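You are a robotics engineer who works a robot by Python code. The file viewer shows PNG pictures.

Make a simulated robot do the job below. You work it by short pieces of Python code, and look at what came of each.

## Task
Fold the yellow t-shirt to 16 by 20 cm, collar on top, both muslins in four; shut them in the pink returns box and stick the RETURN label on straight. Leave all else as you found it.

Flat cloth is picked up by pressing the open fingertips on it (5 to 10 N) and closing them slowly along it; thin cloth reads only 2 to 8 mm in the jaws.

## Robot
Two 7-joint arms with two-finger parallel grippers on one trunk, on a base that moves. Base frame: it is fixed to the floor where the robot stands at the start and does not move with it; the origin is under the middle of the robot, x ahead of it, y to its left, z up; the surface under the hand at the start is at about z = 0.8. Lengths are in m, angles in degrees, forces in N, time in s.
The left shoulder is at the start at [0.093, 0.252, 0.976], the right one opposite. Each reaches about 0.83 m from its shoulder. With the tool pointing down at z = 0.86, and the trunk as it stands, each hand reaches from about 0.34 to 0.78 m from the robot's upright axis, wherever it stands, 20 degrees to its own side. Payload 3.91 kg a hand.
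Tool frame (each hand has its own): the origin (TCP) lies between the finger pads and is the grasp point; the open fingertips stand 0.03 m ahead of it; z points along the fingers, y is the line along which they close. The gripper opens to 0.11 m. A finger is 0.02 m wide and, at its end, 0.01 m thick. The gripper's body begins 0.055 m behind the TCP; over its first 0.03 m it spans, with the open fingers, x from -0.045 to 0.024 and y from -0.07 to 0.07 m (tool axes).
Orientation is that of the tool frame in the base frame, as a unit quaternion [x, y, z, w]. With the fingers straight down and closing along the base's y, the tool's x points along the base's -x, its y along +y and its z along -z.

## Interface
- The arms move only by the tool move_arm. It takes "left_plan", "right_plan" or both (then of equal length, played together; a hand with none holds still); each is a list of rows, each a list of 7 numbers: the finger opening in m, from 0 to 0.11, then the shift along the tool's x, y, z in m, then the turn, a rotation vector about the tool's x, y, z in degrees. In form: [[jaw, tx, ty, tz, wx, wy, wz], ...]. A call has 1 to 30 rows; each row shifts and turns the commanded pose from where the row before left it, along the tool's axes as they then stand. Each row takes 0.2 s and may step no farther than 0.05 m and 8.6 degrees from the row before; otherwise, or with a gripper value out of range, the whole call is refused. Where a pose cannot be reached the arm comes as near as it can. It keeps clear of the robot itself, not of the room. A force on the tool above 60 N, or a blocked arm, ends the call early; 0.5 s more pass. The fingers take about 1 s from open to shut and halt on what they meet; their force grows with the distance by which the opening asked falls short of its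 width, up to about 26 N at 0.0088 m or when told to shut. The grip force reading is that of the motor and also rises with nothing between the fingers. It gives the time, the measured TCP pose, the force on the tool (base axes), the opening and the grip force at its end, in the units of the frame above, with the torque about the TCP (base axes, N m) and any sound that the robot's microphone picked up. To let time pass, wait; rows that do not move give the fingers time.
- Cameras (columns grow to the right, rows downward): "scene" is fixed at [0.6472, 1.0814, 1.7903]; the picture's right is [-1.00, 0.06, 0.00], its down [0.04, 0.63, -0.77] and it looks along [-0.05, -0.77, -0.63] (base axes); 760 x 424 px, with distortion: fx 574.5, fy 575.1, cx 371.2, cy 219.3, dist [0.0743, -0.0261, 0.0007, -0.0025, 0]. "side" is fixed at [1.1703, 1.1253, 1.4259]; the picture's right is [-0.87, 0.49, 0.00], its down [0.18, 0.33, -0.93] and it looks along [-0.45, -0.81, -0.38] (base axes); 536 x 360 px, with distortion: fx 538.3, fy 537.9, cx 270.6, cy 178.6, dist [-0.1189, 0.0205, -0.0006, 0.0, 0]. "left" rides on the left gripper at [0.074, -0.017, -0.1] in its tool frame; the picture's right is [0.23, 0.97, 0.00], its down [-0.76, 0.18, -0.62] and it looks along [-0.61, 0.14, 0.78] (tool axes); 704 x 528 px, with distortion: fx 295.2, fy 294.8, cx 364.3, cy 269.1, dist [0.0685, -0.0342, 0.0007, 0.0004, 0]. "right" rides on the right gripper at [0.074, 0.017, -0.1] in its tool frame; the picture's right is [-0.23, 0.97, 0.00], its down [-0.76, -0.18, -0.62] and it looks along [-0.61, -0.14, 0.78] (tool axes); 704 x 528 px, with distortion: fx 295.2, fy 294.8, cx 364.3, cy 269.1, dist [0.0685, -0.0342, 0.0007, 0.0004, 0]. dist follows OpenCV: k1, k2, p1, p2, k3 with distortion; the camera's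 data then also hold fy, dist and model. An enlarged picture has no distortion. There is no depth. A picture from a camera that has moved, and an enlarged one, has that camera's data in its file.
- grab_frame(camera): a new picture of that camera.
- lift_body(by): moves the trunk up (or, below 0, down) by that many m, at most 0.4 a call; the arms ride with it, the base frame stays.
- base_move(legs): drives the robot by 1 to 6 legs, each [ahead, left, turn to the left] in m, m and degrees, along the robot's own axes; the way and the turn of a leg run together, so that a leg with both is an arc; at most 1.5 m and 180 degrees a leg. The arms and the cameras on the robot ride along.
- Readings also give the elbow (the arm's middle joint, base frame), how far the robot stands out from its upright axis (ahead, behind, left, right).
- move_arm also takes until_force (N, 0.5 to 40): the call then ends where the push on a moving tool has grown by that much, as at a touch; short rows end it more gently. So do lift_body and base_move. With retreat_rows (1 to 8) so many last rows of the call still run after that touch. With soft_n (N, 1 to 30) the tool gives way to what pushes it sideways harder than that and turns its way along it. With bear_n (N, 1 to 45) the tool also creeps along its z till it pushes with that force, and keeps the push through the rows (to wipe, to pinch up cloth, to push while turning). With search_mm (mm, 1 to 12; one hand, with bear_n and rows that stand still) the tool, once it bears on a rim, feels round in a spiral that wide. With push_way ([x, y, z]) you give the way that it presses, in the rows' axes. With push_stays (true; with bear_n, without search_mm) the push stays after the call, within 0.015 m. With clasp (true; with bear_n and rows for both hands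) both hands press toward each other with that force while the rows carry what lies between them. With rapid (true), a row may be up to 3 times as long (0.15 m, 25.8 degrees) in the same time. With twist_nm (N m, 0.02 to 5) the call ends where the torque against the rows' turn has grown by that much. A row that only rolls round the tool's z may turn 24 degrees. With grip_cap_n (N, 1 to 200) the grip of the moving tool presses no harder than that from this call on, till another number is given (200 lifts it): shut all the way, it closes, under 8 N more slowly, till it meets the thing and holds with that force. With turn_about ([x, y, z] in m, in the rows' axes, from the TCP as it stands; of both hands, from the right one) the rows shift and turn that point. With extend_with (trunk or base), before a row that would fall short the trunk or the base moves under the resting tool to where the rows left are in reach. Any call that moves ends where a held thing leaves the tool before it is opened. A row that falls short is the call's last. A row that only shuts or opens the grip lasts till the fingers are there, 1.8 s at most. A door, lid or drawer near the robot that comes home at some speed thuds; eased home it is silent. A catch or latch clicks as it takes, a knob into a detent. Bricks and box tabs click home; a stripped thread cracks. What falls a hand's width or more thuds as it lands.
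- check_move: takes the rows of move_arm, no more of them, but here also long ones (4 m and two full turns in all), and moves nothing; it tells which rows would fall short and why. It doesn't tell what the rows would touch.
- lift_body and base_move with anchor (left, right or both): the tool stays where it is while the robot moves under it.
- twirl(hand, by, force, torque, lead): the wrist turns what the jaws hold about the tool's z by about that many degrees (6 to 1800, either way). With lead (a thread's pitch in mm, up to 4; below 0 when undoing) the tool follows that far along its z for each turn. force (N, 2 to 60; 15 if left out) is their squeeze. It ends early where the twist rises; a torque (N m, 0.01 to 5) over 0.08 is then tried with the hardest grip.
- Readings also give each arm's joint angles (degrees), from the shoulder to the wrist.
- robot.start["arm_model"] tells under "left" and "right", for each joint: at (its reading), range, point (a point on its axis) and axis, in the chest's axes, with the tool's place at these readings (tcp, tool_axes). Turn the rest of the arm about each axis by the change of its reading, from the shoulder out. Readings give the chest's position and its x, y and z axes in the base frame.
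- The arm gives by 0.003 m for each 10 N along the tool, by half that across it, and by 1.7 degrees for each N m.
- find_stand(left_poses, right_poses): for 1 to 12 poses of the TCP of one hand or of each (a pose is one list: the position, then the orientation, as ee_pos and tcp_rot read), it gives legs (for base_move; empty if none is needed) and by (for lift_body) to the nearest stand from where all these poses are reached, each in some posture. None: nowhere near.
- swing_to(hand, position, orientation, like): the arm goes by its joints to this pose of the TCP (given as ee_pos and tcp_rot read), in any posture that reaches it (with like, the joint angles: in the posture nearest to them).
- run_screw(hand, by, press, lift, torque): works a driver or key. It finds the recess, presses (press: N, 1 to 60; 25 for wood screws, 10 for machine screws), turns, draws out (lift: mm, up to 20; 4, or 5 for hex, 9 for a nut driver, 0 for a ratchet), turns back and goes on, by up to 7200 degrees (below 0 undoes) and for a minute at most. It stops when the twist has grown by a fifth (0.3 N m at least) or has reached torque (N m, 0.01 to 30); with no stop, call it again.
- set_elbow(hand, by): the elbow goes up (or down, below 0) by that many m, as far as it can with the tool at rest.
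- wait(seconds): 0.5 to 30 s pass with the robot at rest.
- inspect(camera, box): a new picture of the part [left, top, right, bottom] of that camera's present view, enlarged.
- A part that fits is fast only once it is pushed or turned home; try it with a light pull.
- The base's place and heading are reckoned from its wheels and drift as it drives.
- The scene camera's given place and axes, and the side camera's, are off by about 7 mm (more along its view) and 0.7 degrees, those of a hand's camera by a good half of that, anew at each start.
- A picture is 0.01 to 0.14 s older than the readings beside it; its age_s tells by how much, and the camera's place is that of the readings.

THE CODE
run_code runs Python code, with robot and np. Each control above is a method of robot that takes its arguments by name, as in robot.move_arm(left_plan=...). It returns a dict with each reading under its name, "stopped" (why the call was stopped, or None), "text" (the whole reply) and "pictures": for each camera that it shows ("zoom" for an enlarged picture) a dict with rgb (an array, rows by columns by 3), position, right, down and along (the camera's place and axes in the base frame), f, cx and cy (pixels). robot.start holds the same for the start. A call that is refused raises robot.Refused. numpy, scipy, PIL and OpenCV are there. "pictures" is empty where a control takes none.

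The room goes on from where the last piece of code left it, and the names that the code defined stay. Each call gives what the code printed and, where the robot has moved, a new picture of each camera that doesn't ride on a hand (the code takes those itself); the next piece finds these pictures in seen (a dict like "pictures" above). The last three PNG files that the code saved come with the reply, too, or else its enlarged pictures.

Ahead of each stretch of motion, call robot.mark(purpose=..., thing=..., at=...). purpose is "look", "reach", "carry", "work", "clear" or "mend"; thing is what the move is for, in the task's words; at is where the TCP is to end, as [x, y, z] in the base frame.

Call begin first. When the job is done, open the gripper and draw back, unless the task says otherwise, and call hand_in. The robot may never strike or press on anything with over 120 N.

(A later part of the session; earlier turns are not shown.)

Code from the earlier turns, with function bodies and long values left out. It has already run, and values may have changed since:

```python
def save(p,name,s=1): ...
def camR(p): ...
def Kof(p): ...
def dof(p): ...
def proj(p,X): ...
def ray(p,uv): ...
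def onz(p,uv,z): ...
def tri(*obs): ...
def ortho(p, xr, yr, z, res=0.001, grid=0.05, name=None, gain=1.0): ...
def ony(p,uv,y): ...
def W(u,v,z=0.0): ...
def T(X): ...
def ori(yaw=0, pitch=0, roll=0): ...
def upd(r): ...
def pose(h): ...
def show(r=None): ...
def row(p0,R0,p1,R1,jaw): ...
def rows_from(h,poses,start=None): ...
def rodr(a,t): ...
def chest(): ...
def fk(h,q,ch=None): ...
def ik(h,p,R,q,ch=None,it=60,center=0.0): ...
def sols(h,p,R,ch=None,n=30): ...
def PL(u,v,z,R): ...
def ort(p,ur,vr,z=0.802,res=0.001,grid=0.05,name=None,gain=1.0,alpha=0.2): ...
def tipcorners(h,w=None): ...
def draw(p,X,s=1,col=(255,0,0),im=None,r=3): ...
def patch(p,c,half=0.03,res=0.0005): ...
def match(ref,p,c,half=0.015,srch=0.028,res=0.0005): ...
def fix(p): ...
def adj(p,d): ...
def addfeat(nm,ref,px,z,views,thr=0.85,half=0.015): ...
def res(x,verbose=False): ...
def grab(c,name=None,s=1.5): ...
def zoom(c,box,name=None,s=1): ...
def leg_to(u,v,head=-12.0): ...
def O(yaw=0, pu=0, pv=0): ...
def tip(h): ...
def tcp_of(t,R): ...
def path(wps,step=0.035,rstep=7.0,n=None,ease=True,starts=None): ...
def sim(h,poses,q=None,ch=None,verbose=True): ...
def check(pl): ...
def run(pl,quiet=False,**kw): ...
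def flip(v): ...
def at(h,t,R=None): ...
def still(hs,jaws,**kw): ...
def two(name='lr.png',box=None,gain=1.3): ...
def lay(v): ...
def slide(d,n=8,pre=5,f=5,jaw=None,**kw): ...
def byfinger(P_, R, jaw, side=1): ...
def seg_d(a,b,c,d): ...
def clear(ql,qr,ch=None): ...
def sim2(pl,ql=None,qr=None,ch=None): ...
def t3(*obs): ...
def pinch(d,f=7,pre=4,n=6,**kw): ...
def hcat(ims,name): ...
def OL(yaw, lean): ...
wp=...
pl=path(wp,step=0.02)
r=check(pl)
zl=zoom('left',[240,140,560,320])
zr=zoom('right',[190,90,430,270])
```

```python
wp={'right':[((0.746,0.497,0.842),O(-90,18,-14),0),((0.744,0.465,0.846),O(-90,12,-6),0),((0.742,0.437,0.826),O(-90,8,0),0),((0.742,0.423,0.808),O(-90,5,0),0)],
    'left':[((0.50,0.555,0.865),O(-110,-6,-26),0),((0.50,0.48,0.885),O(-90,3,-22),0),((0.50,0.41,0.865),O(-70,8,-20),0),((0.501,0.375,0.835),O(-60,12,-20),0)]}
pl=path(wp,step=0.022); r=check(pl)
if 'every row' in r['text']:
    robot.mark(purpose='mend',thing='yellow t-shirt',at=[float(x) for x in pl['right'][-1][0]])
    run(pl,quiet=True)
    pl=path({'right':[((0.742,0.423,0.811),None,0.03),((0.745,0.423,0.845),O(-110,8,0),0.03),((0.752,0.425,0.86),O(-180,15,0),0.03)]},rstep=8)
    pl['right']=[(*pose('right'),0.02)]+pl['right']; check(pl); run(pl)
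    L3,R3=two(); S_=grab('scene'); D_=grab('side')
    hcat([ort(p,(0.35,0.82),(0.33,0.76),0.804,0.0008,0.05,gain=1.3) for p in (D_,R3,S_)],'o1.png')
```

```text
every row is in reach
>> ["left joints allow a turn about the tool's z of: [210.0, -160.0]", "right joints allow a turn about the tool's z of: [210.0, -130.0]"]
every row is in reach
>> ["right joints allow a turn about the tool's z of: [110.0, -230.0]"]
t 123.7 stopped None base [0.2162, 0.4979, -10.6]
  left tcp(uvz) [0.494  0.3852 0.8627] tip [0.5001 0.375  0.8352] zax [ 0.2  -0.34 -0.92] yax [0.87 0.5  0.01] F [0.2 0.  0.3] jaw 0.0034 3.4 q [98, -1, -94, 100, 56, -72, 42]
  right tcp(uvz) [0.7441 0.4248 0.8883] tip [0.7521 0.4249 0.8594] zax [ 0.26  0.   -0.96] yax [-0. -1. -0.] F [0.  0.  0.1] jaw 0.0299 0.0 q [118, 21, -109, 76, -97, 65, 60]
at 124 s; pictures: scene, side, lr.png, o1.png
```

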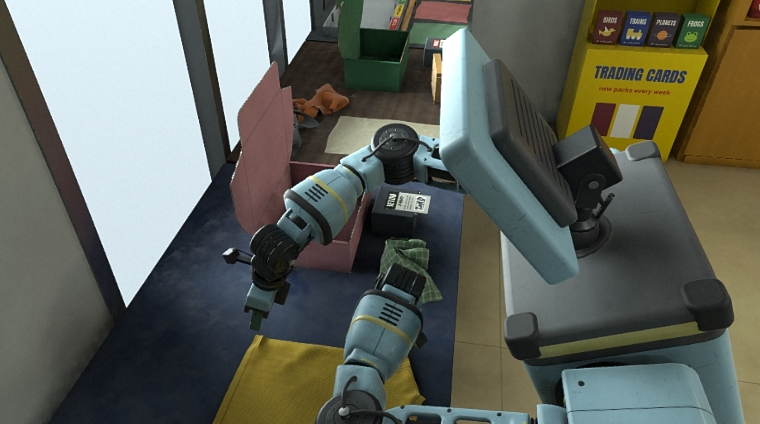

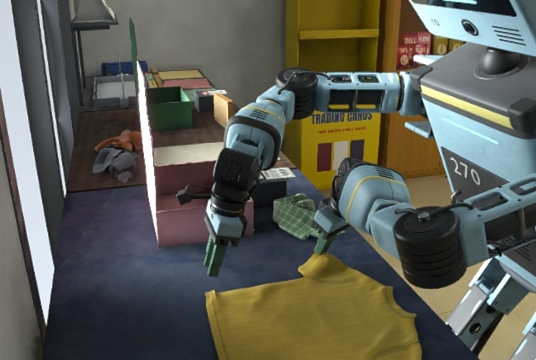

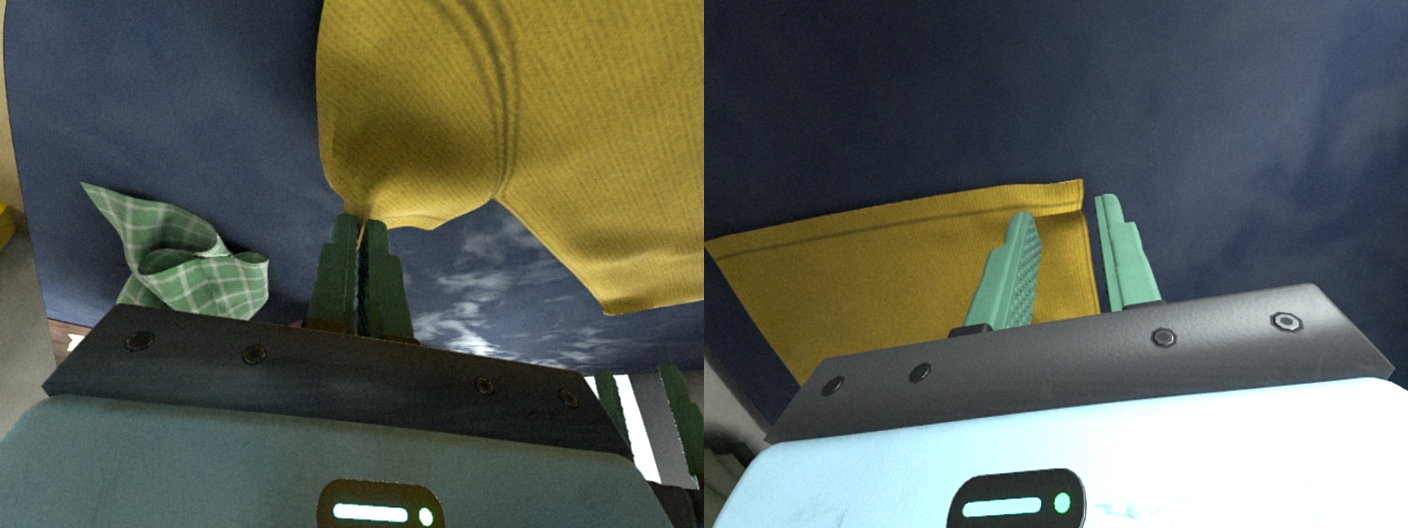

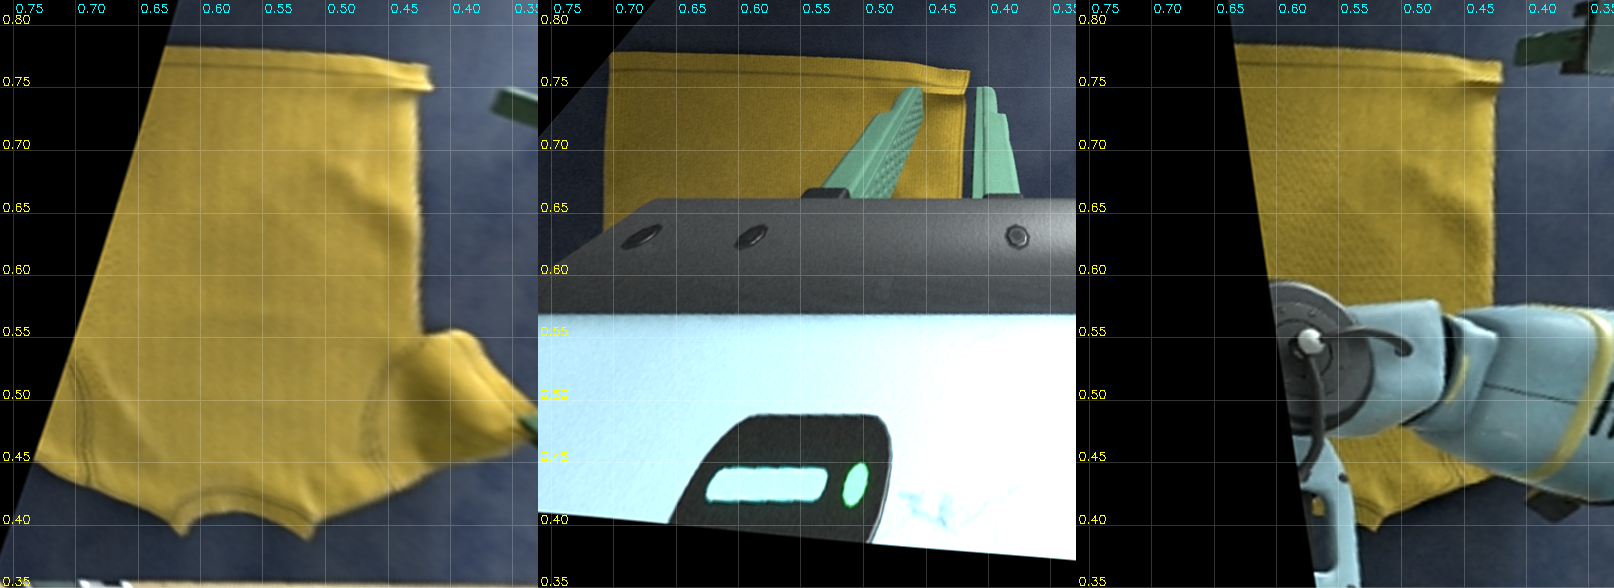

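```python
robot.mark(purpose='mend',thing='yellow t-shirt',at=at('right',(0.733,0.442,0.802)))
pl=path({'right':[((0.736,0.428,0.83),O(-180,8,2),0.03),((0.733,0.428,0.809),O(-180,6,2),0.03)]},step=0.02); run(pl,quiet=True)
r=pinch({'right':(0,0.013,0)},f=7,pre=4)
z=zoom('right',[270,130,450,265],'z1.png'); z=zoom('side',[185,265,265,320],'z2.png')
```

```text
>> ["right joints allow a turn about the tool's z of: [120.0, -220.0]"]
t 127.9 stopped None base [0.2162, 0.4979, -10.6]
  left tcp(uvz) [0.4937 0.3853 0.8627] tip [0.4998 0.375  0.8352] zax [ 0.2  -0.34 -0.92] yax [0.87 0.5  0.01] F [ 0.2 -0.4  0.4] jaw 0.0034 2.7 q [98, -1, -94, 100, 56, -72, 42]
  right tcp(uvz) [0.7313 0.4404 0.8311] tip [0.7345 0.4413 0.8013] zax [ 0.11  0.03 -0.99] yax [ 0.   -1.   -0.03] F [-0.6 -1.2  6.5] jaw 0.0026 26.4 q [111, 16, -107, 65, -90, 66, 52]
at 128 s; pictures: scene, side, z1.png, z2.png
```

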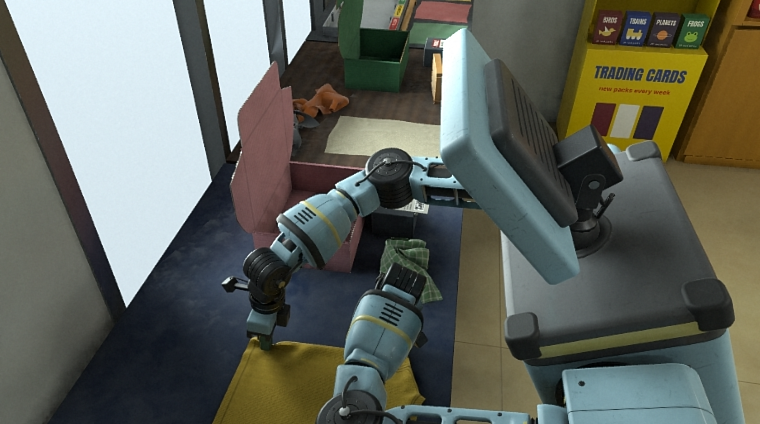

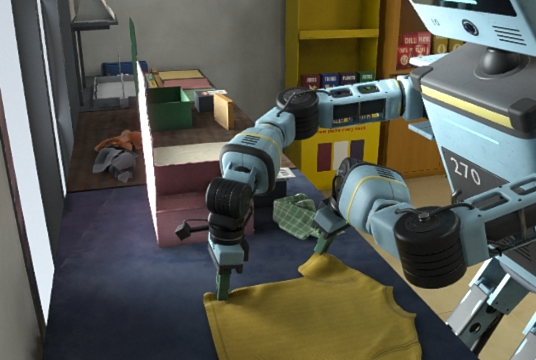

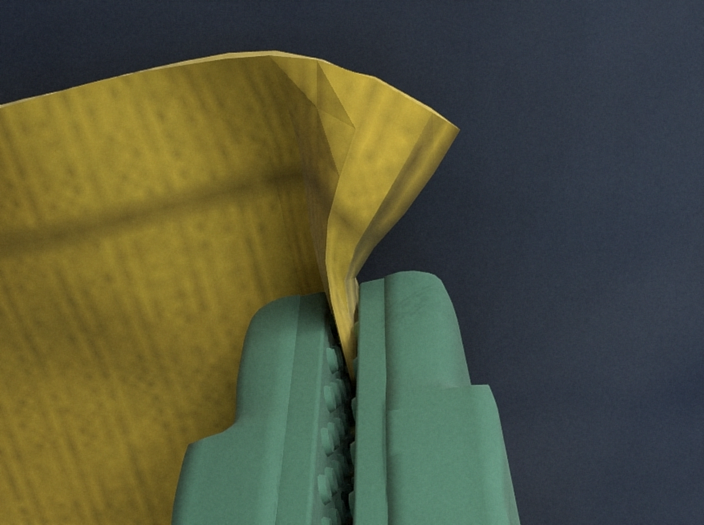

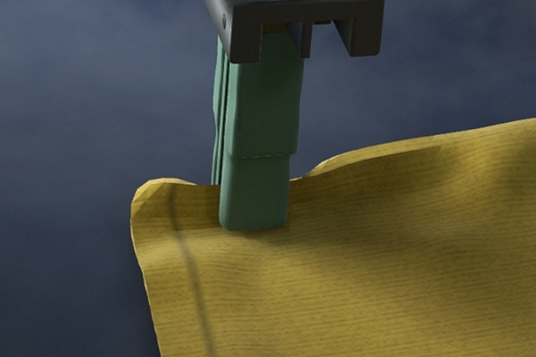

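```python
wp={'right':[((0.735,0.449,0.822),O(-180,10,0),0),((0.735,0.476,0.839),O(-180,18,-8),0),((0.735,0.502,0.832),O(-180,26,-18),0),((0.735,0.512,0.819),O(-180,28,-26),0)],
    'left':[((0.50,0.40,0.862),O(-66,9,-24),0),((0.50,0.47,0.888),O(-88,0,-36),0),((0.50,0.54,0.868),O(-106,-10,-48),0),((0.50,0.572,0.83),O(-112,-16,-54),0)]}
pl=path(wp,step=0.02); sim2(pl); r=check(pl)
print('camera z',min(T(p+R.apply([0.074,0,-0.1]))[2] for p,R,j in pl['left']))
if 'every row' in r['text']:
    robot.mark(purpose='work',thing='yellow t-shirt',at=[float(x) for x in pl['left'][-1][0]])
    run(pl); L3,R3=two(); z=zoom('side',[170,230,480,360],'z1.png',1.8); S_=grab('scene')
    hcat([ort(p,(0.35,0.82),(0.40,0.76),0.808,0.0008,0.05,gain=1.3) for p in (z,R3,S_)],'o1.png')
```

```text
left maxerr 0.0000 at 0 min margin 24 at 0 qmin [ 70.   1. -93. 101.  57. -72. -71.] qmax [ 98.  41. -66. 116. 105. -54.  40.] elbow zmin 0.97
right maxerr 0.0000 at 10 min margin 17 at 13 qmin [ 109.   -6. -112.   60. -121.   68.   54.] qmax [ 111.   17. -100.   73.  -94.   85.   77.] elbow zmin 1.10
clear min 0.020 at 10 of 14
every row is in reach
camera z 0.8407948029318503
>> ["left joints allow a turn about the tool's z of: [100.0, -280.0]", "right joints allow a turn about the tool's z of: [100.0, -250.0]"]
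t 131.2 stopped None base [0.2162, 0.4978, -10.6]
  left tcp(uvz) [0.5066 0.5956 0.8474] tip [0.4998 0.5716 0.8307] zax [-0.23 -0.8  -0.56] yax [ 0.94 -0.33  0.08] F [-0.2 -0.4 -0.7] jaw 0.0034 2.9 q [80, 43, -80, 105, 113, -50, -74]
  right tcp(uvz) [0.7209 0.525  0.8391] tip [0.7344 0.5122 0.8155] zax [ 0.45 -0.43 -0.79] yax [-0.11 -0.9   0.43] F [-0.4 -0.2  0.4] jaw 0.0026 26.3 q [113, -9, -121, 59, -111, 80, 79]
at 131 s; pictures: scene, side, lr.png, z1.png, o1.png
```

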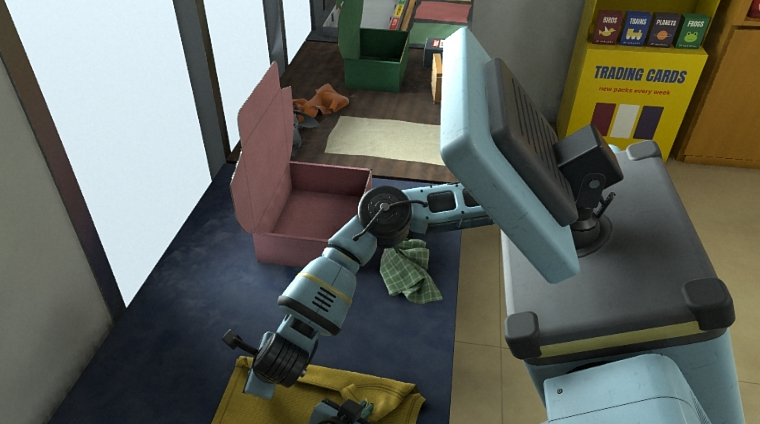

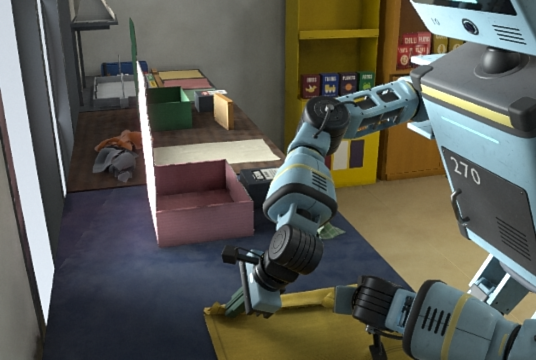

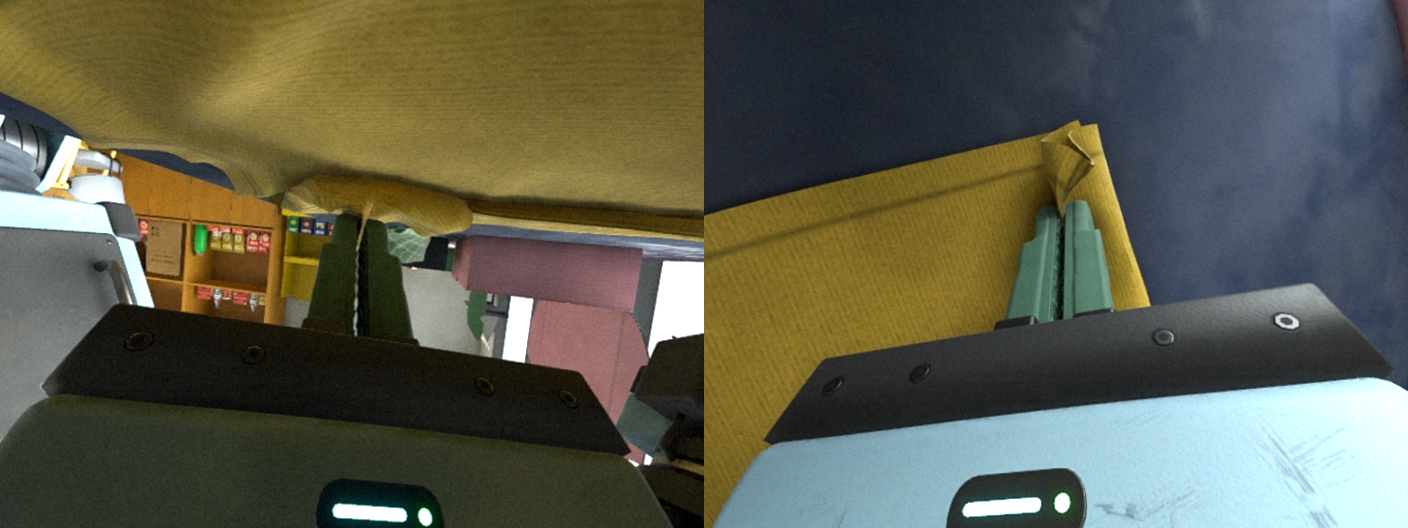

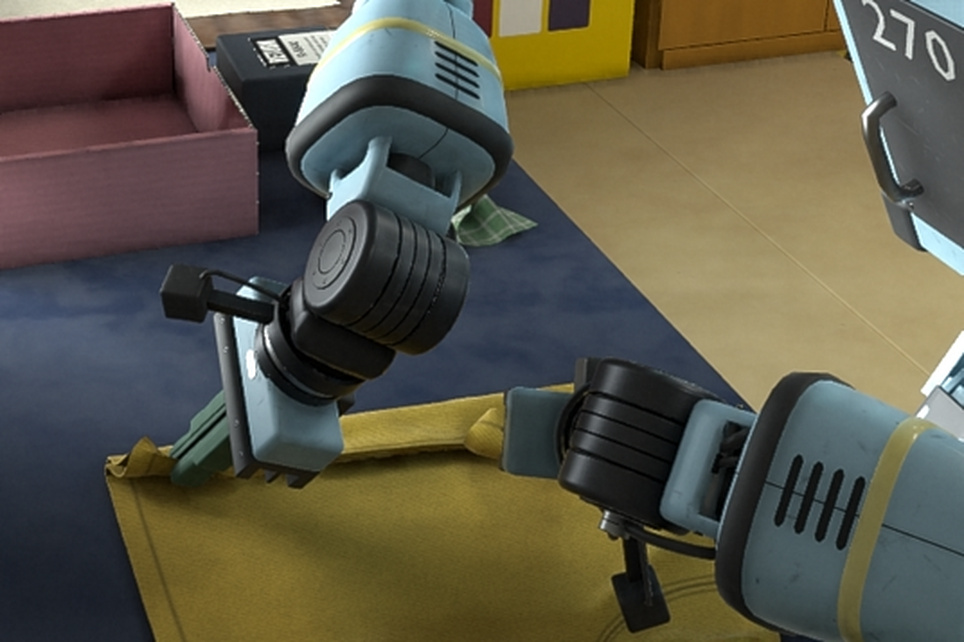

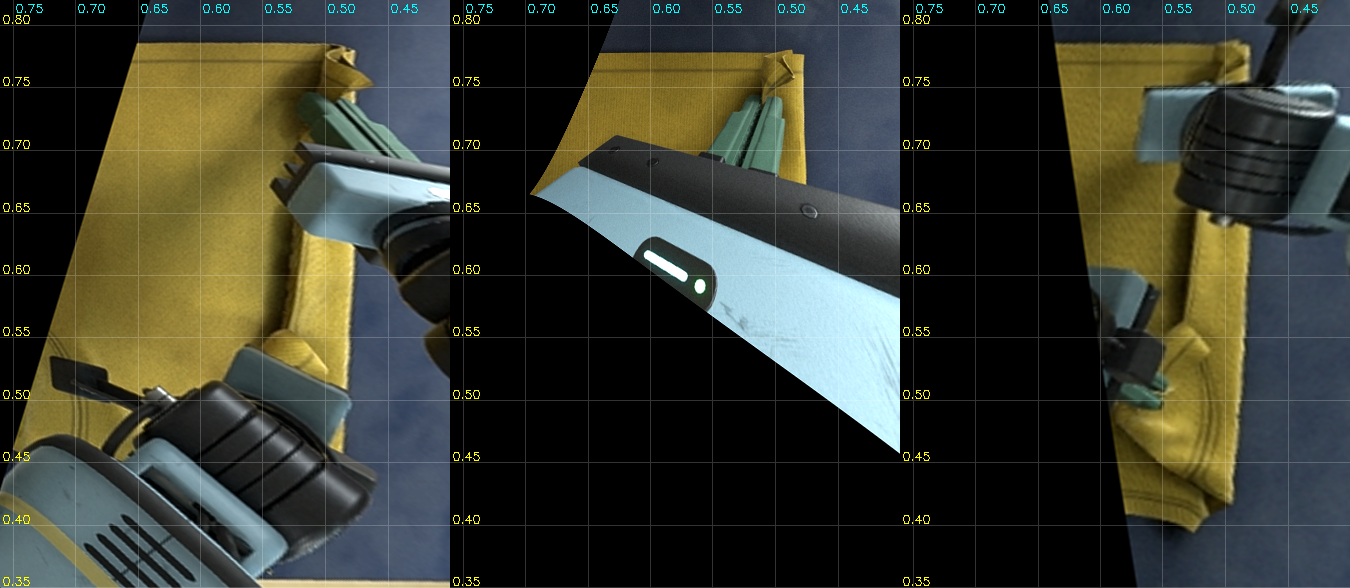

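```python
robot.mark(purpose='work',thing='yellow t-shirt',at=at('left',(0.50,0.584,0.83)))
pl=path({'right':[((0.735,0.525,0.817),O(-180,29,-26),0)],'left':[((0.50,0.584,0.829),None,0)]},n=2,ease=False); run(pl,quiet=True)
wp={'right':[((0.735,0.537,0.816),O(-180,30,-24),0.028),((0.733,0.55,0.83),O(-180,30,-16),0.03),((0.71,0.53,0.89),O(-170,24,-6),0.03),((0.66,0.45,0.96),O(-150,10,0),0.03)],
    'left':[((0.50,0.588,0.83),None,0.03),((0.50,0.615,0.845),O(-110,-14,-48),0.035),((0.53,0.66,0.91),O(-100,-6,-28),0.035),((0.58,0.68,1.0),O(-90,0,-8),0.035)]}
pl=path(wp,step=0.03,rstep=7.5)
for h in pl: pl[h]=[(*pose(h),0.012)]+pl[h]
sim2(pl); r=check(pl)
if 'every row' in r['text']:
    robot.mark(purpose='clear',thing='yellow t-shirt',at=[float(x) for x in pl['left'][-1][0]])
    run(pl); L3,R3=two(); z=zoom('side',[170,230,480,360],'z1.png',1.8); S_=grab('scene')
    hcat([ort(p,(0.35,0.82),(0.42,0.84),0.808,0.0008,0.05,gain=1.3) for p in (L3,R3,S_)],'o1.png')
```

```text
>> ["left joints allow a turn about the tool's z of: [100.0, -280.0]", "right joints allow a turn about the tool's z of: [100.0, -250.0]"]
left maxerr 0.0000 at 0 min margin 25 at 10 qmin [ 74.  39. -83. 105.  96. -90. -75.] qmax [119.  50. -71. 116. 112. -53. -22.] elbow zmin 0.99
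right maxerr 0.0000 at 9 min margin 14 at 0 qmin [ 109.   -9. -116.   58. -121.   78.   41.] qmax [123.  26. -96.  95. -93.  83.  80.] elbow zmin 1.10
clear min 0.018 at 1 of 11
every row is in reach
>> ["left joints allow a turn about the tool's z of: [150.0, -200.0]", "right joints allow a turn about the tool's z of: [130.0, -210.0]"]
t 139.7 stopped None base [0.2162, 0.4979, -10.6]
  left tcp(uvz) [0.5802 0.6849 1.03  ] tip [0.5802 0.6806 1.0003] zax [ 0.   -0.14 -0.99] yax [ 1. -0.  0.] F [ 0.1 -0.1  0.1] jaw 0.0338 0.0 q [120, 40, -85, 108, 99, -89, -23]
  right tcp(uvz) [0.654  0.4509 0.9902] tip [0.6593 0.451  0.9607] zax [ 0.17  0.   -0.98] yax [ 0.49 -0.87  0.08] F [-0.1 -0.1  0. ] jaw 0.0294 0.1 q [130, 25, -105, 95, -87, 77, 41]
at 140 s; pictures: scene, side, lr.png, z1.png, o1.png
```

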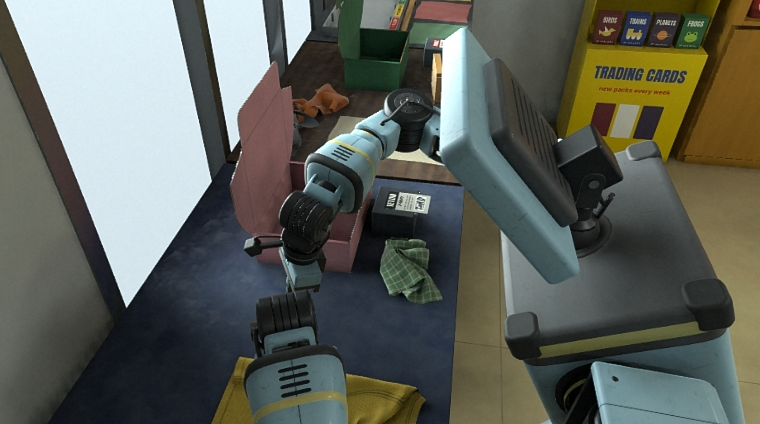

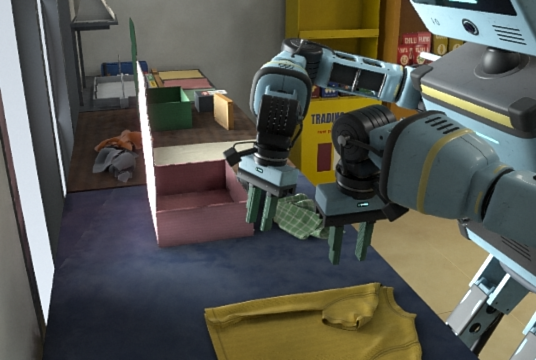

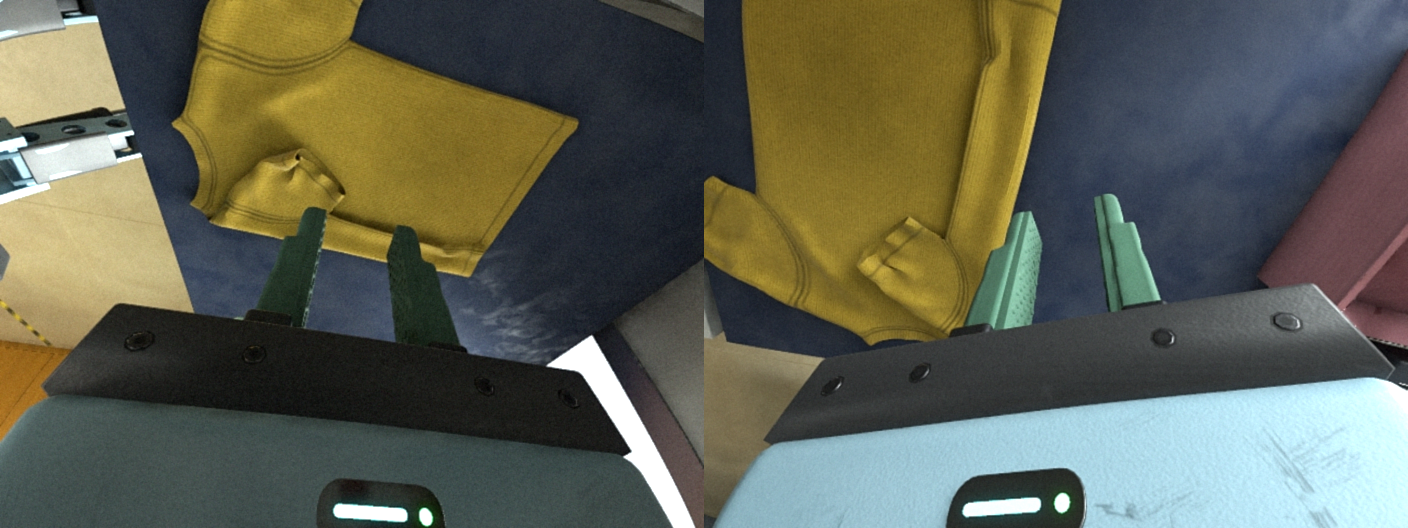

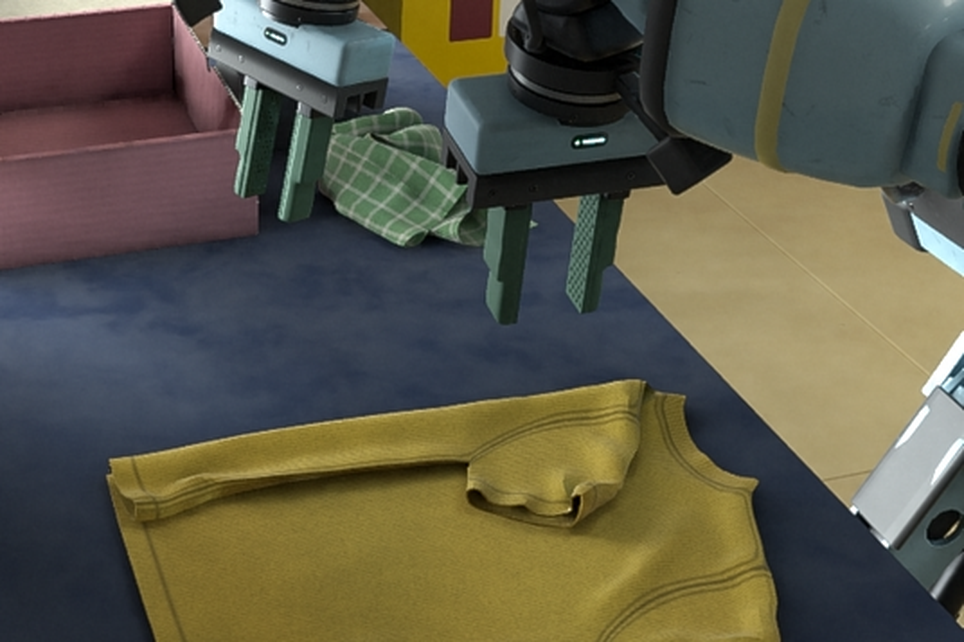

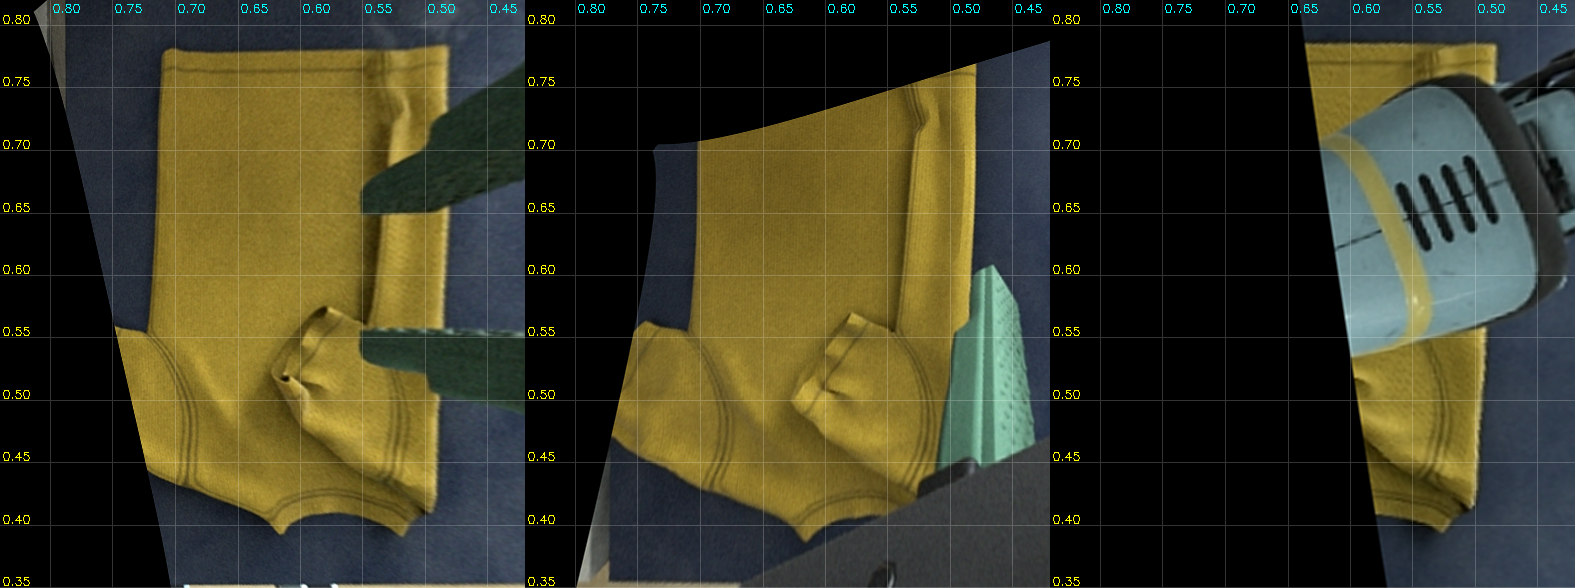

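```python
RR=OL(-124,-27)
wp={'left':[((0.68,0.705,0.95),O(-55,4,-4),0.03),((0.73,0.708,0.89),O(-15,6,-2),0.03),((0.735,0.705,0.855),O(0,6,-2),0.03)],
    'right':[((0.56,0.53,0.97),O(-138,10,10),0.03),((0.51,0.67,0.93),OL(-128,-24),0.03),((0.50,0.755,0.88),RR,0.03)]}
pl=path(wp); sim2(pl); r=check(pl)
if 'every row' in r['text']:
    robot.mark(purpose='reach',thing='yellow t-shirt',at=[float(x) for x in pl['right'][-1][0]])
    run(pl); L3,R3=two()
    a=ort(L3,(0.62,0.80),(0.60,0.78),0.804,0.0003,0.02,gain=1.3); b=ort(R3,(0.42,0.60),(0.66,0.84),0.805,0.0003,0.02,gain=1.3)
    hcat([a,b],'o1.png')
```

```text
left maxerr 0.0000 at 1 min margin 27 at 0 qmin [106.  25. -90.  70.  79. -88. -22.] qmax [120.  39. -86. 106.  99. -80.  45.] elbow zmin 1.10
right maxerr 0.0000 at 1 min margin 14 at 15 qmin [ 110.   -9. -101.   94. -118.   66.   42.] qmax [127.  27. -92. 114. -89.  80.  58.] elbow zmin 1.12
clear min 0.029 at 15 of 16
every row is in reach
>> ["left joints allow a turn about the tool's z of: [210.0, -130.0]", "right joints allow a turn about the tool's z of: [150.0, -60.0]"]
t 143.5 stopped None base [0.2162, 0.4978, -10.6]
  left tcp(uvz) [0.7321 0.7053 0.8848] tip [0.7352 0.7043 0.855 ] zax [ 0.1  -0.03 -0.99] yax [ 0.    1.   -0.03] F [0.4 0.1 0.4] jaw 0.0309 0.1 q [109, 24, -94, 70, 84, -77, 45]
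  right tcp(uvz) [0.4942 0.7435 0.9061] tip [0.5019 0.7548 0.8794] zax [ 0.26  0.38 -0.89] yax [ 0.83 -0.56  0.  ] F [-0.   0.2 -0.1] jaw 0.0294 0.0 q [119, -11, -106, 94, -112, 57, 60]
at 143 s; pictures: scene, side, lr.png, o1.png
```

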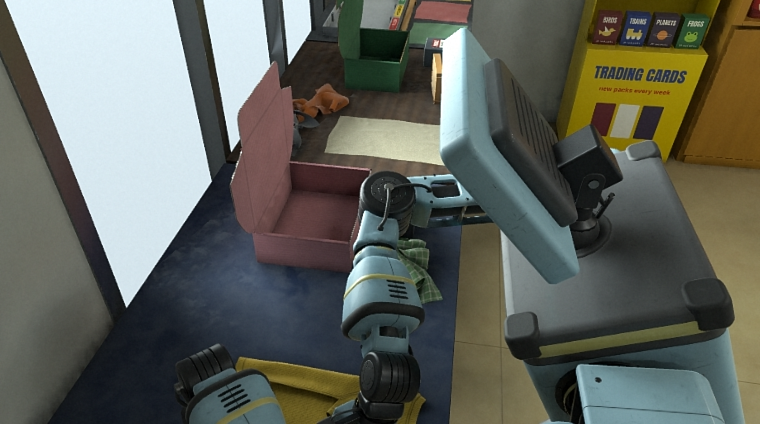

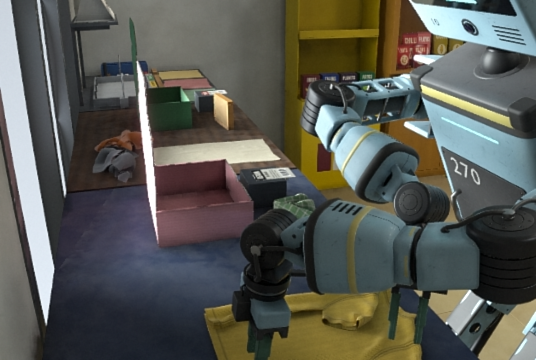

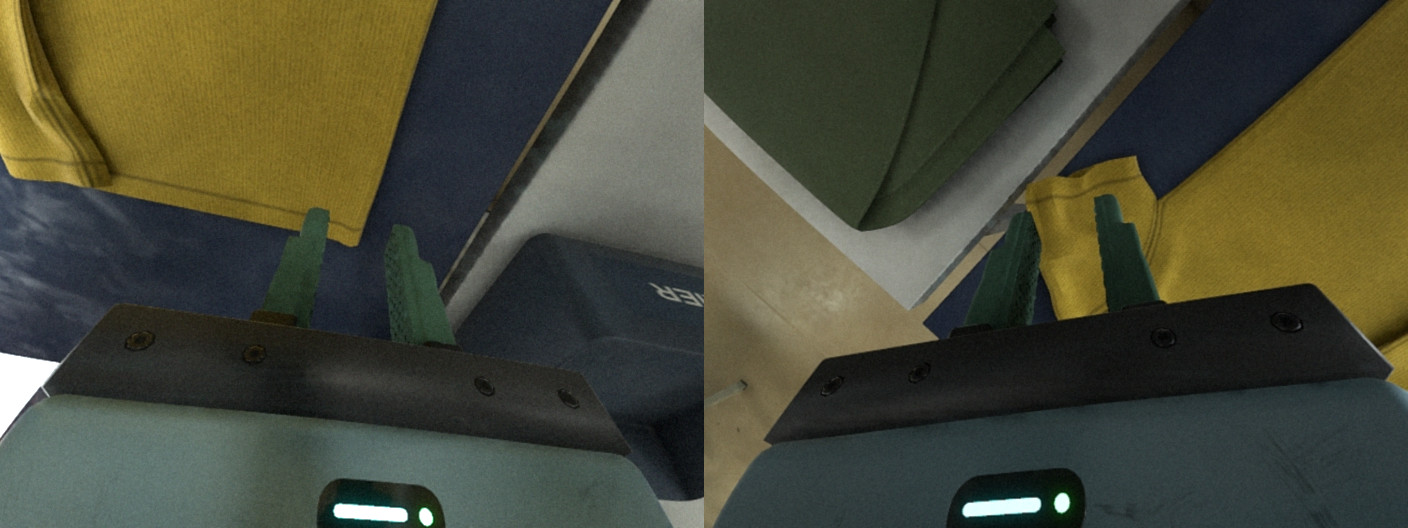

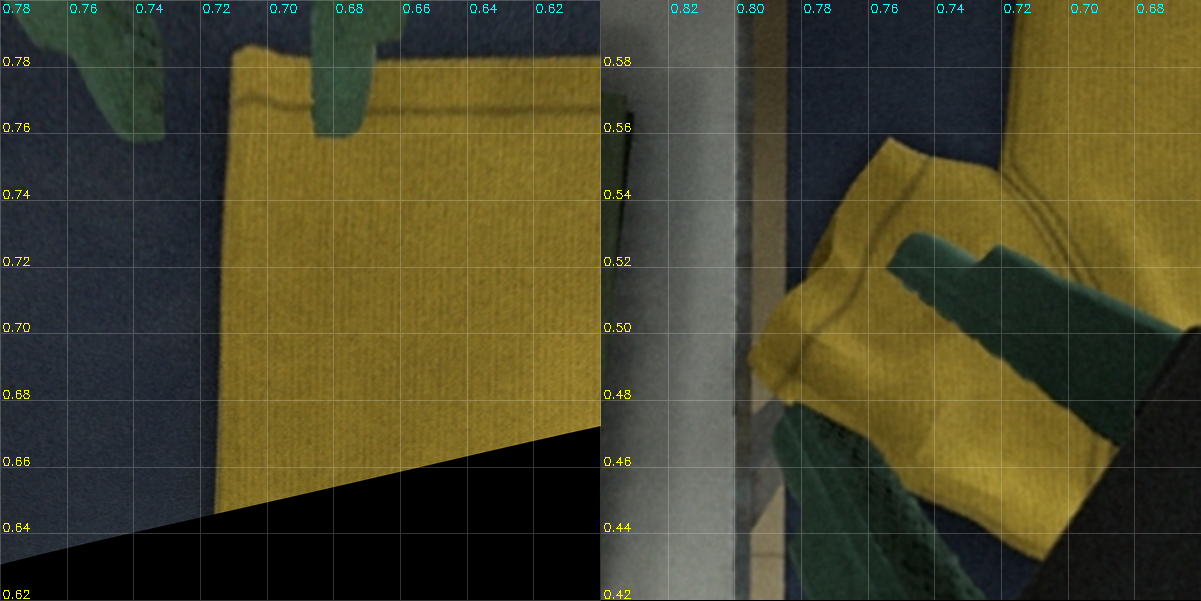

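```python
robot.mark(purpose='work',thing='yellow t-shirt',at=at('right',(0.512,0.771,0.804)))
pl=path({'left':[((0.745,0.704,0.83),None,0.03),((0.746,0.704,0.809),None,0.03)],'right':[((0.51,0.767,0.84),None,0.03),((0.512,0.771,0.811),None,0.03)]},step=0.022); r=check(pl); run(pl,quiet=True)
r=pinch({'right':(0.002,-0.0015,0)},f=7,pre=4)
r=pinch({'left':(0,-0.013,0)},f=7,pre=4)
_=two('lrz.png',[270,130,450,265])
```

```text
every row is in reach
>> ["left joints allow a turn about the tool's z of: [210.0, -130.0]", "right joints allow a turn about the tool's z of: [150.0, -20.0]"]
t 152.6 stopped None base [0.2162, 0.4978, -10.6]
  left tcp(uvz) [0.7421 0.7057 0.8393] tip [0.7452 0.7048 0.8095] zax [ 0.1  -0.03 -0.99] yax [ 0.    1.   -0.03] F [ 0.3 -0.3  0.5] jaw 0.0309 0.0 q [105, 22, -94, 63, 82, -73, 42]
  right tcp(uvz) [0.5053 0.7592 0.8322] tip [0.5129 0.7707 0.8055] zax [ 0.25  0.38 -0.89] yax [ 0.83 -0.56 -0.  ] F [-0.9  0.6  7.8] jaw 0.0049 3.3 q [110, -15, -112, 84, -118, 52, 58]
t 155.5 stopped None base [0.2162, 0.4979, -10.6]
  left tcp(uvz) [0.7442 0.6925 0.8305] tip [0.7474 0.6916 0.8007] zax [ 0.11 -0.03 -0.99] yax [-0.    1.   -0.03] F [-1.1  1.2  7.8] jaw 0.0044 6.6 q [104, 19, -93, 60, 81, -73, 42]
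  right tcp(uvz) [0.5052 0.7592 0.8322] tip [0.5128 0.7706 0.8055] zax [ 0.25  0.38 -0.89] yax [ 0.83 -0.56 -0.  ] F [-0.6  0.6  6.9] jaw 0.0049 3.1 q [110, -15, -112, 84, -118, 52, 58]
at 156 s; pictures: scene, side, lrz.png
```

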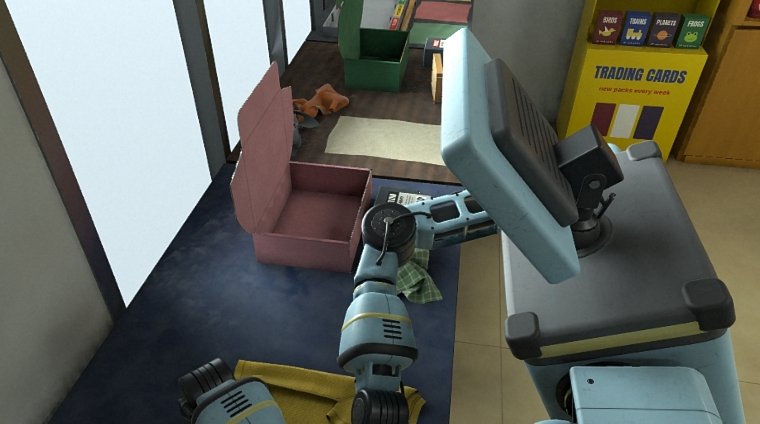

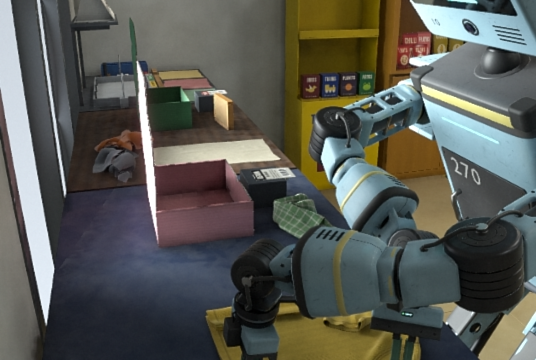

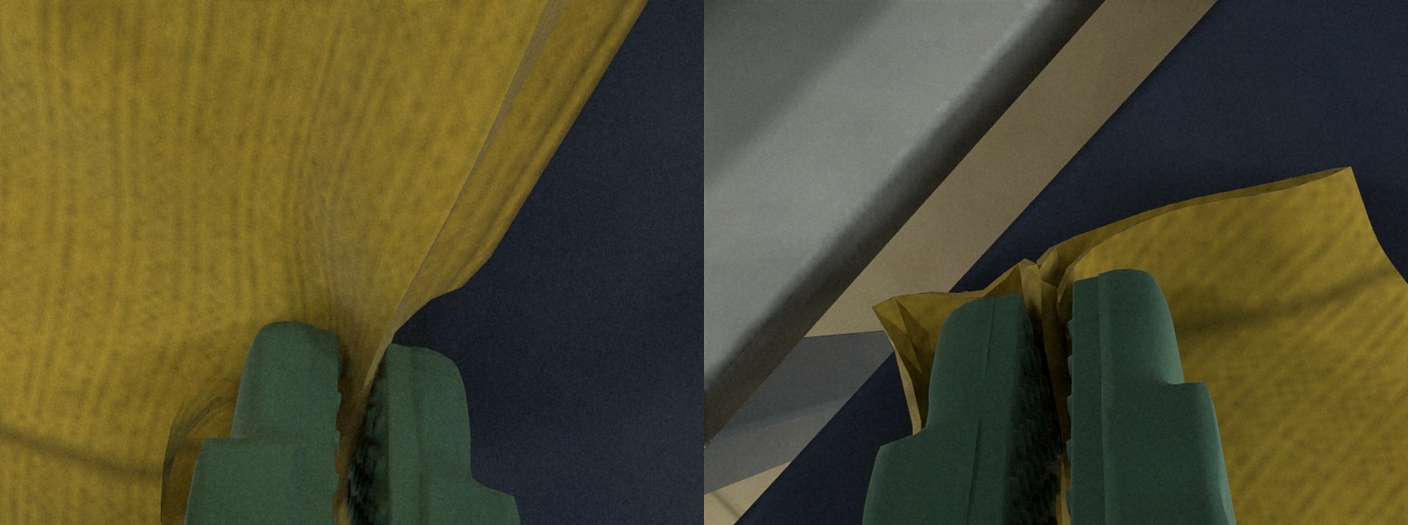

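```python
wp={'left':[((0.748,0.684,0.823),O(0,10,0),0),((0.748,0.652,0.843),O(0,18,8),0),((0.748,0.614,0.836),O(0,26,18),0),((0.748,0.596,0.819),O(0,29,26),0)],
    'right':[((0.512,0.738,0.858),O(-114,9,28),0),((0.511,0.668,0.889),O(-92,0,37),0),((0.51,0.595,0.872),O(-74,-10,48),0),((0.51,0.56,0.84),O(-68,-16,54),0)]}
pl=path(wp,step=0.02); sim2(pl); r=check(pl)
if 'every row' in r['text']:
    robot.mark(purpose='work',thing='yellow t-shirt',at=[float(x) for x in pl['right'][-1][0]])
    run(pl); L3,R3=two(); z=zoom('side',[170,230,480,360],'z1.png',1.8); S_=grab('scene')
    hcat([ort(p,(0.35,0.82),(0.42,0.76),0.808,0.0008,0.05,gain=1.3) for p in (z,L3,R3)],'o1.png')
```

```text
left maxerr 0.0000 at 13 min margin 22 at 14 qmin [100.  -1. -97.  61.  42. -89.  43.] qmax [104.  20. -88.  73.  79. -74.  68.] elbow zmin 1.06
right maxerr 0.0000 at 5 min margin 11 at 0 qmin [  80.  -12. -107.   86. -120.   46.  -65.] qmax [107.  36. -78. 110. -74.  58.  53.] elbow zmin 0.99
clear min 0.018 at 3 of 15
every row is in reach
>> ["left joints allow a turn about the tool's z of: [250.0, -130.0]", "right joints allow a turn about the tool's z of: [30.0, -110.0]"]
t 158.9 stopped None base [0.2162, 0.4978, -10.6]
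  left tcp(uvz) [0.7337 0.5823 0.8397] tip [0.7477 0.5948 0.8163] zax [ 0.47  0.42 -0.78] yax [-0.11  0.9   0.42] F [ 1.1 -0.1  1.4] jaw 0.0036 3.5 q [107, -3, -109, 62, 54, -84, 73]
  right tcp(uvz) [0.5164 0.5344 0.8549] tip [0.5094 0.5583 0.8381] zax [-0.23  0.8  -0.56] yax [0.94 0.33 0.08] F [0.1 0.2 0. ] jaw 0.0031 26.0 q [93, 37, -95, 104, -63, 38, -70]
at 159 s; pictures: scene, side, lr.png, z1.png, o1.png
```

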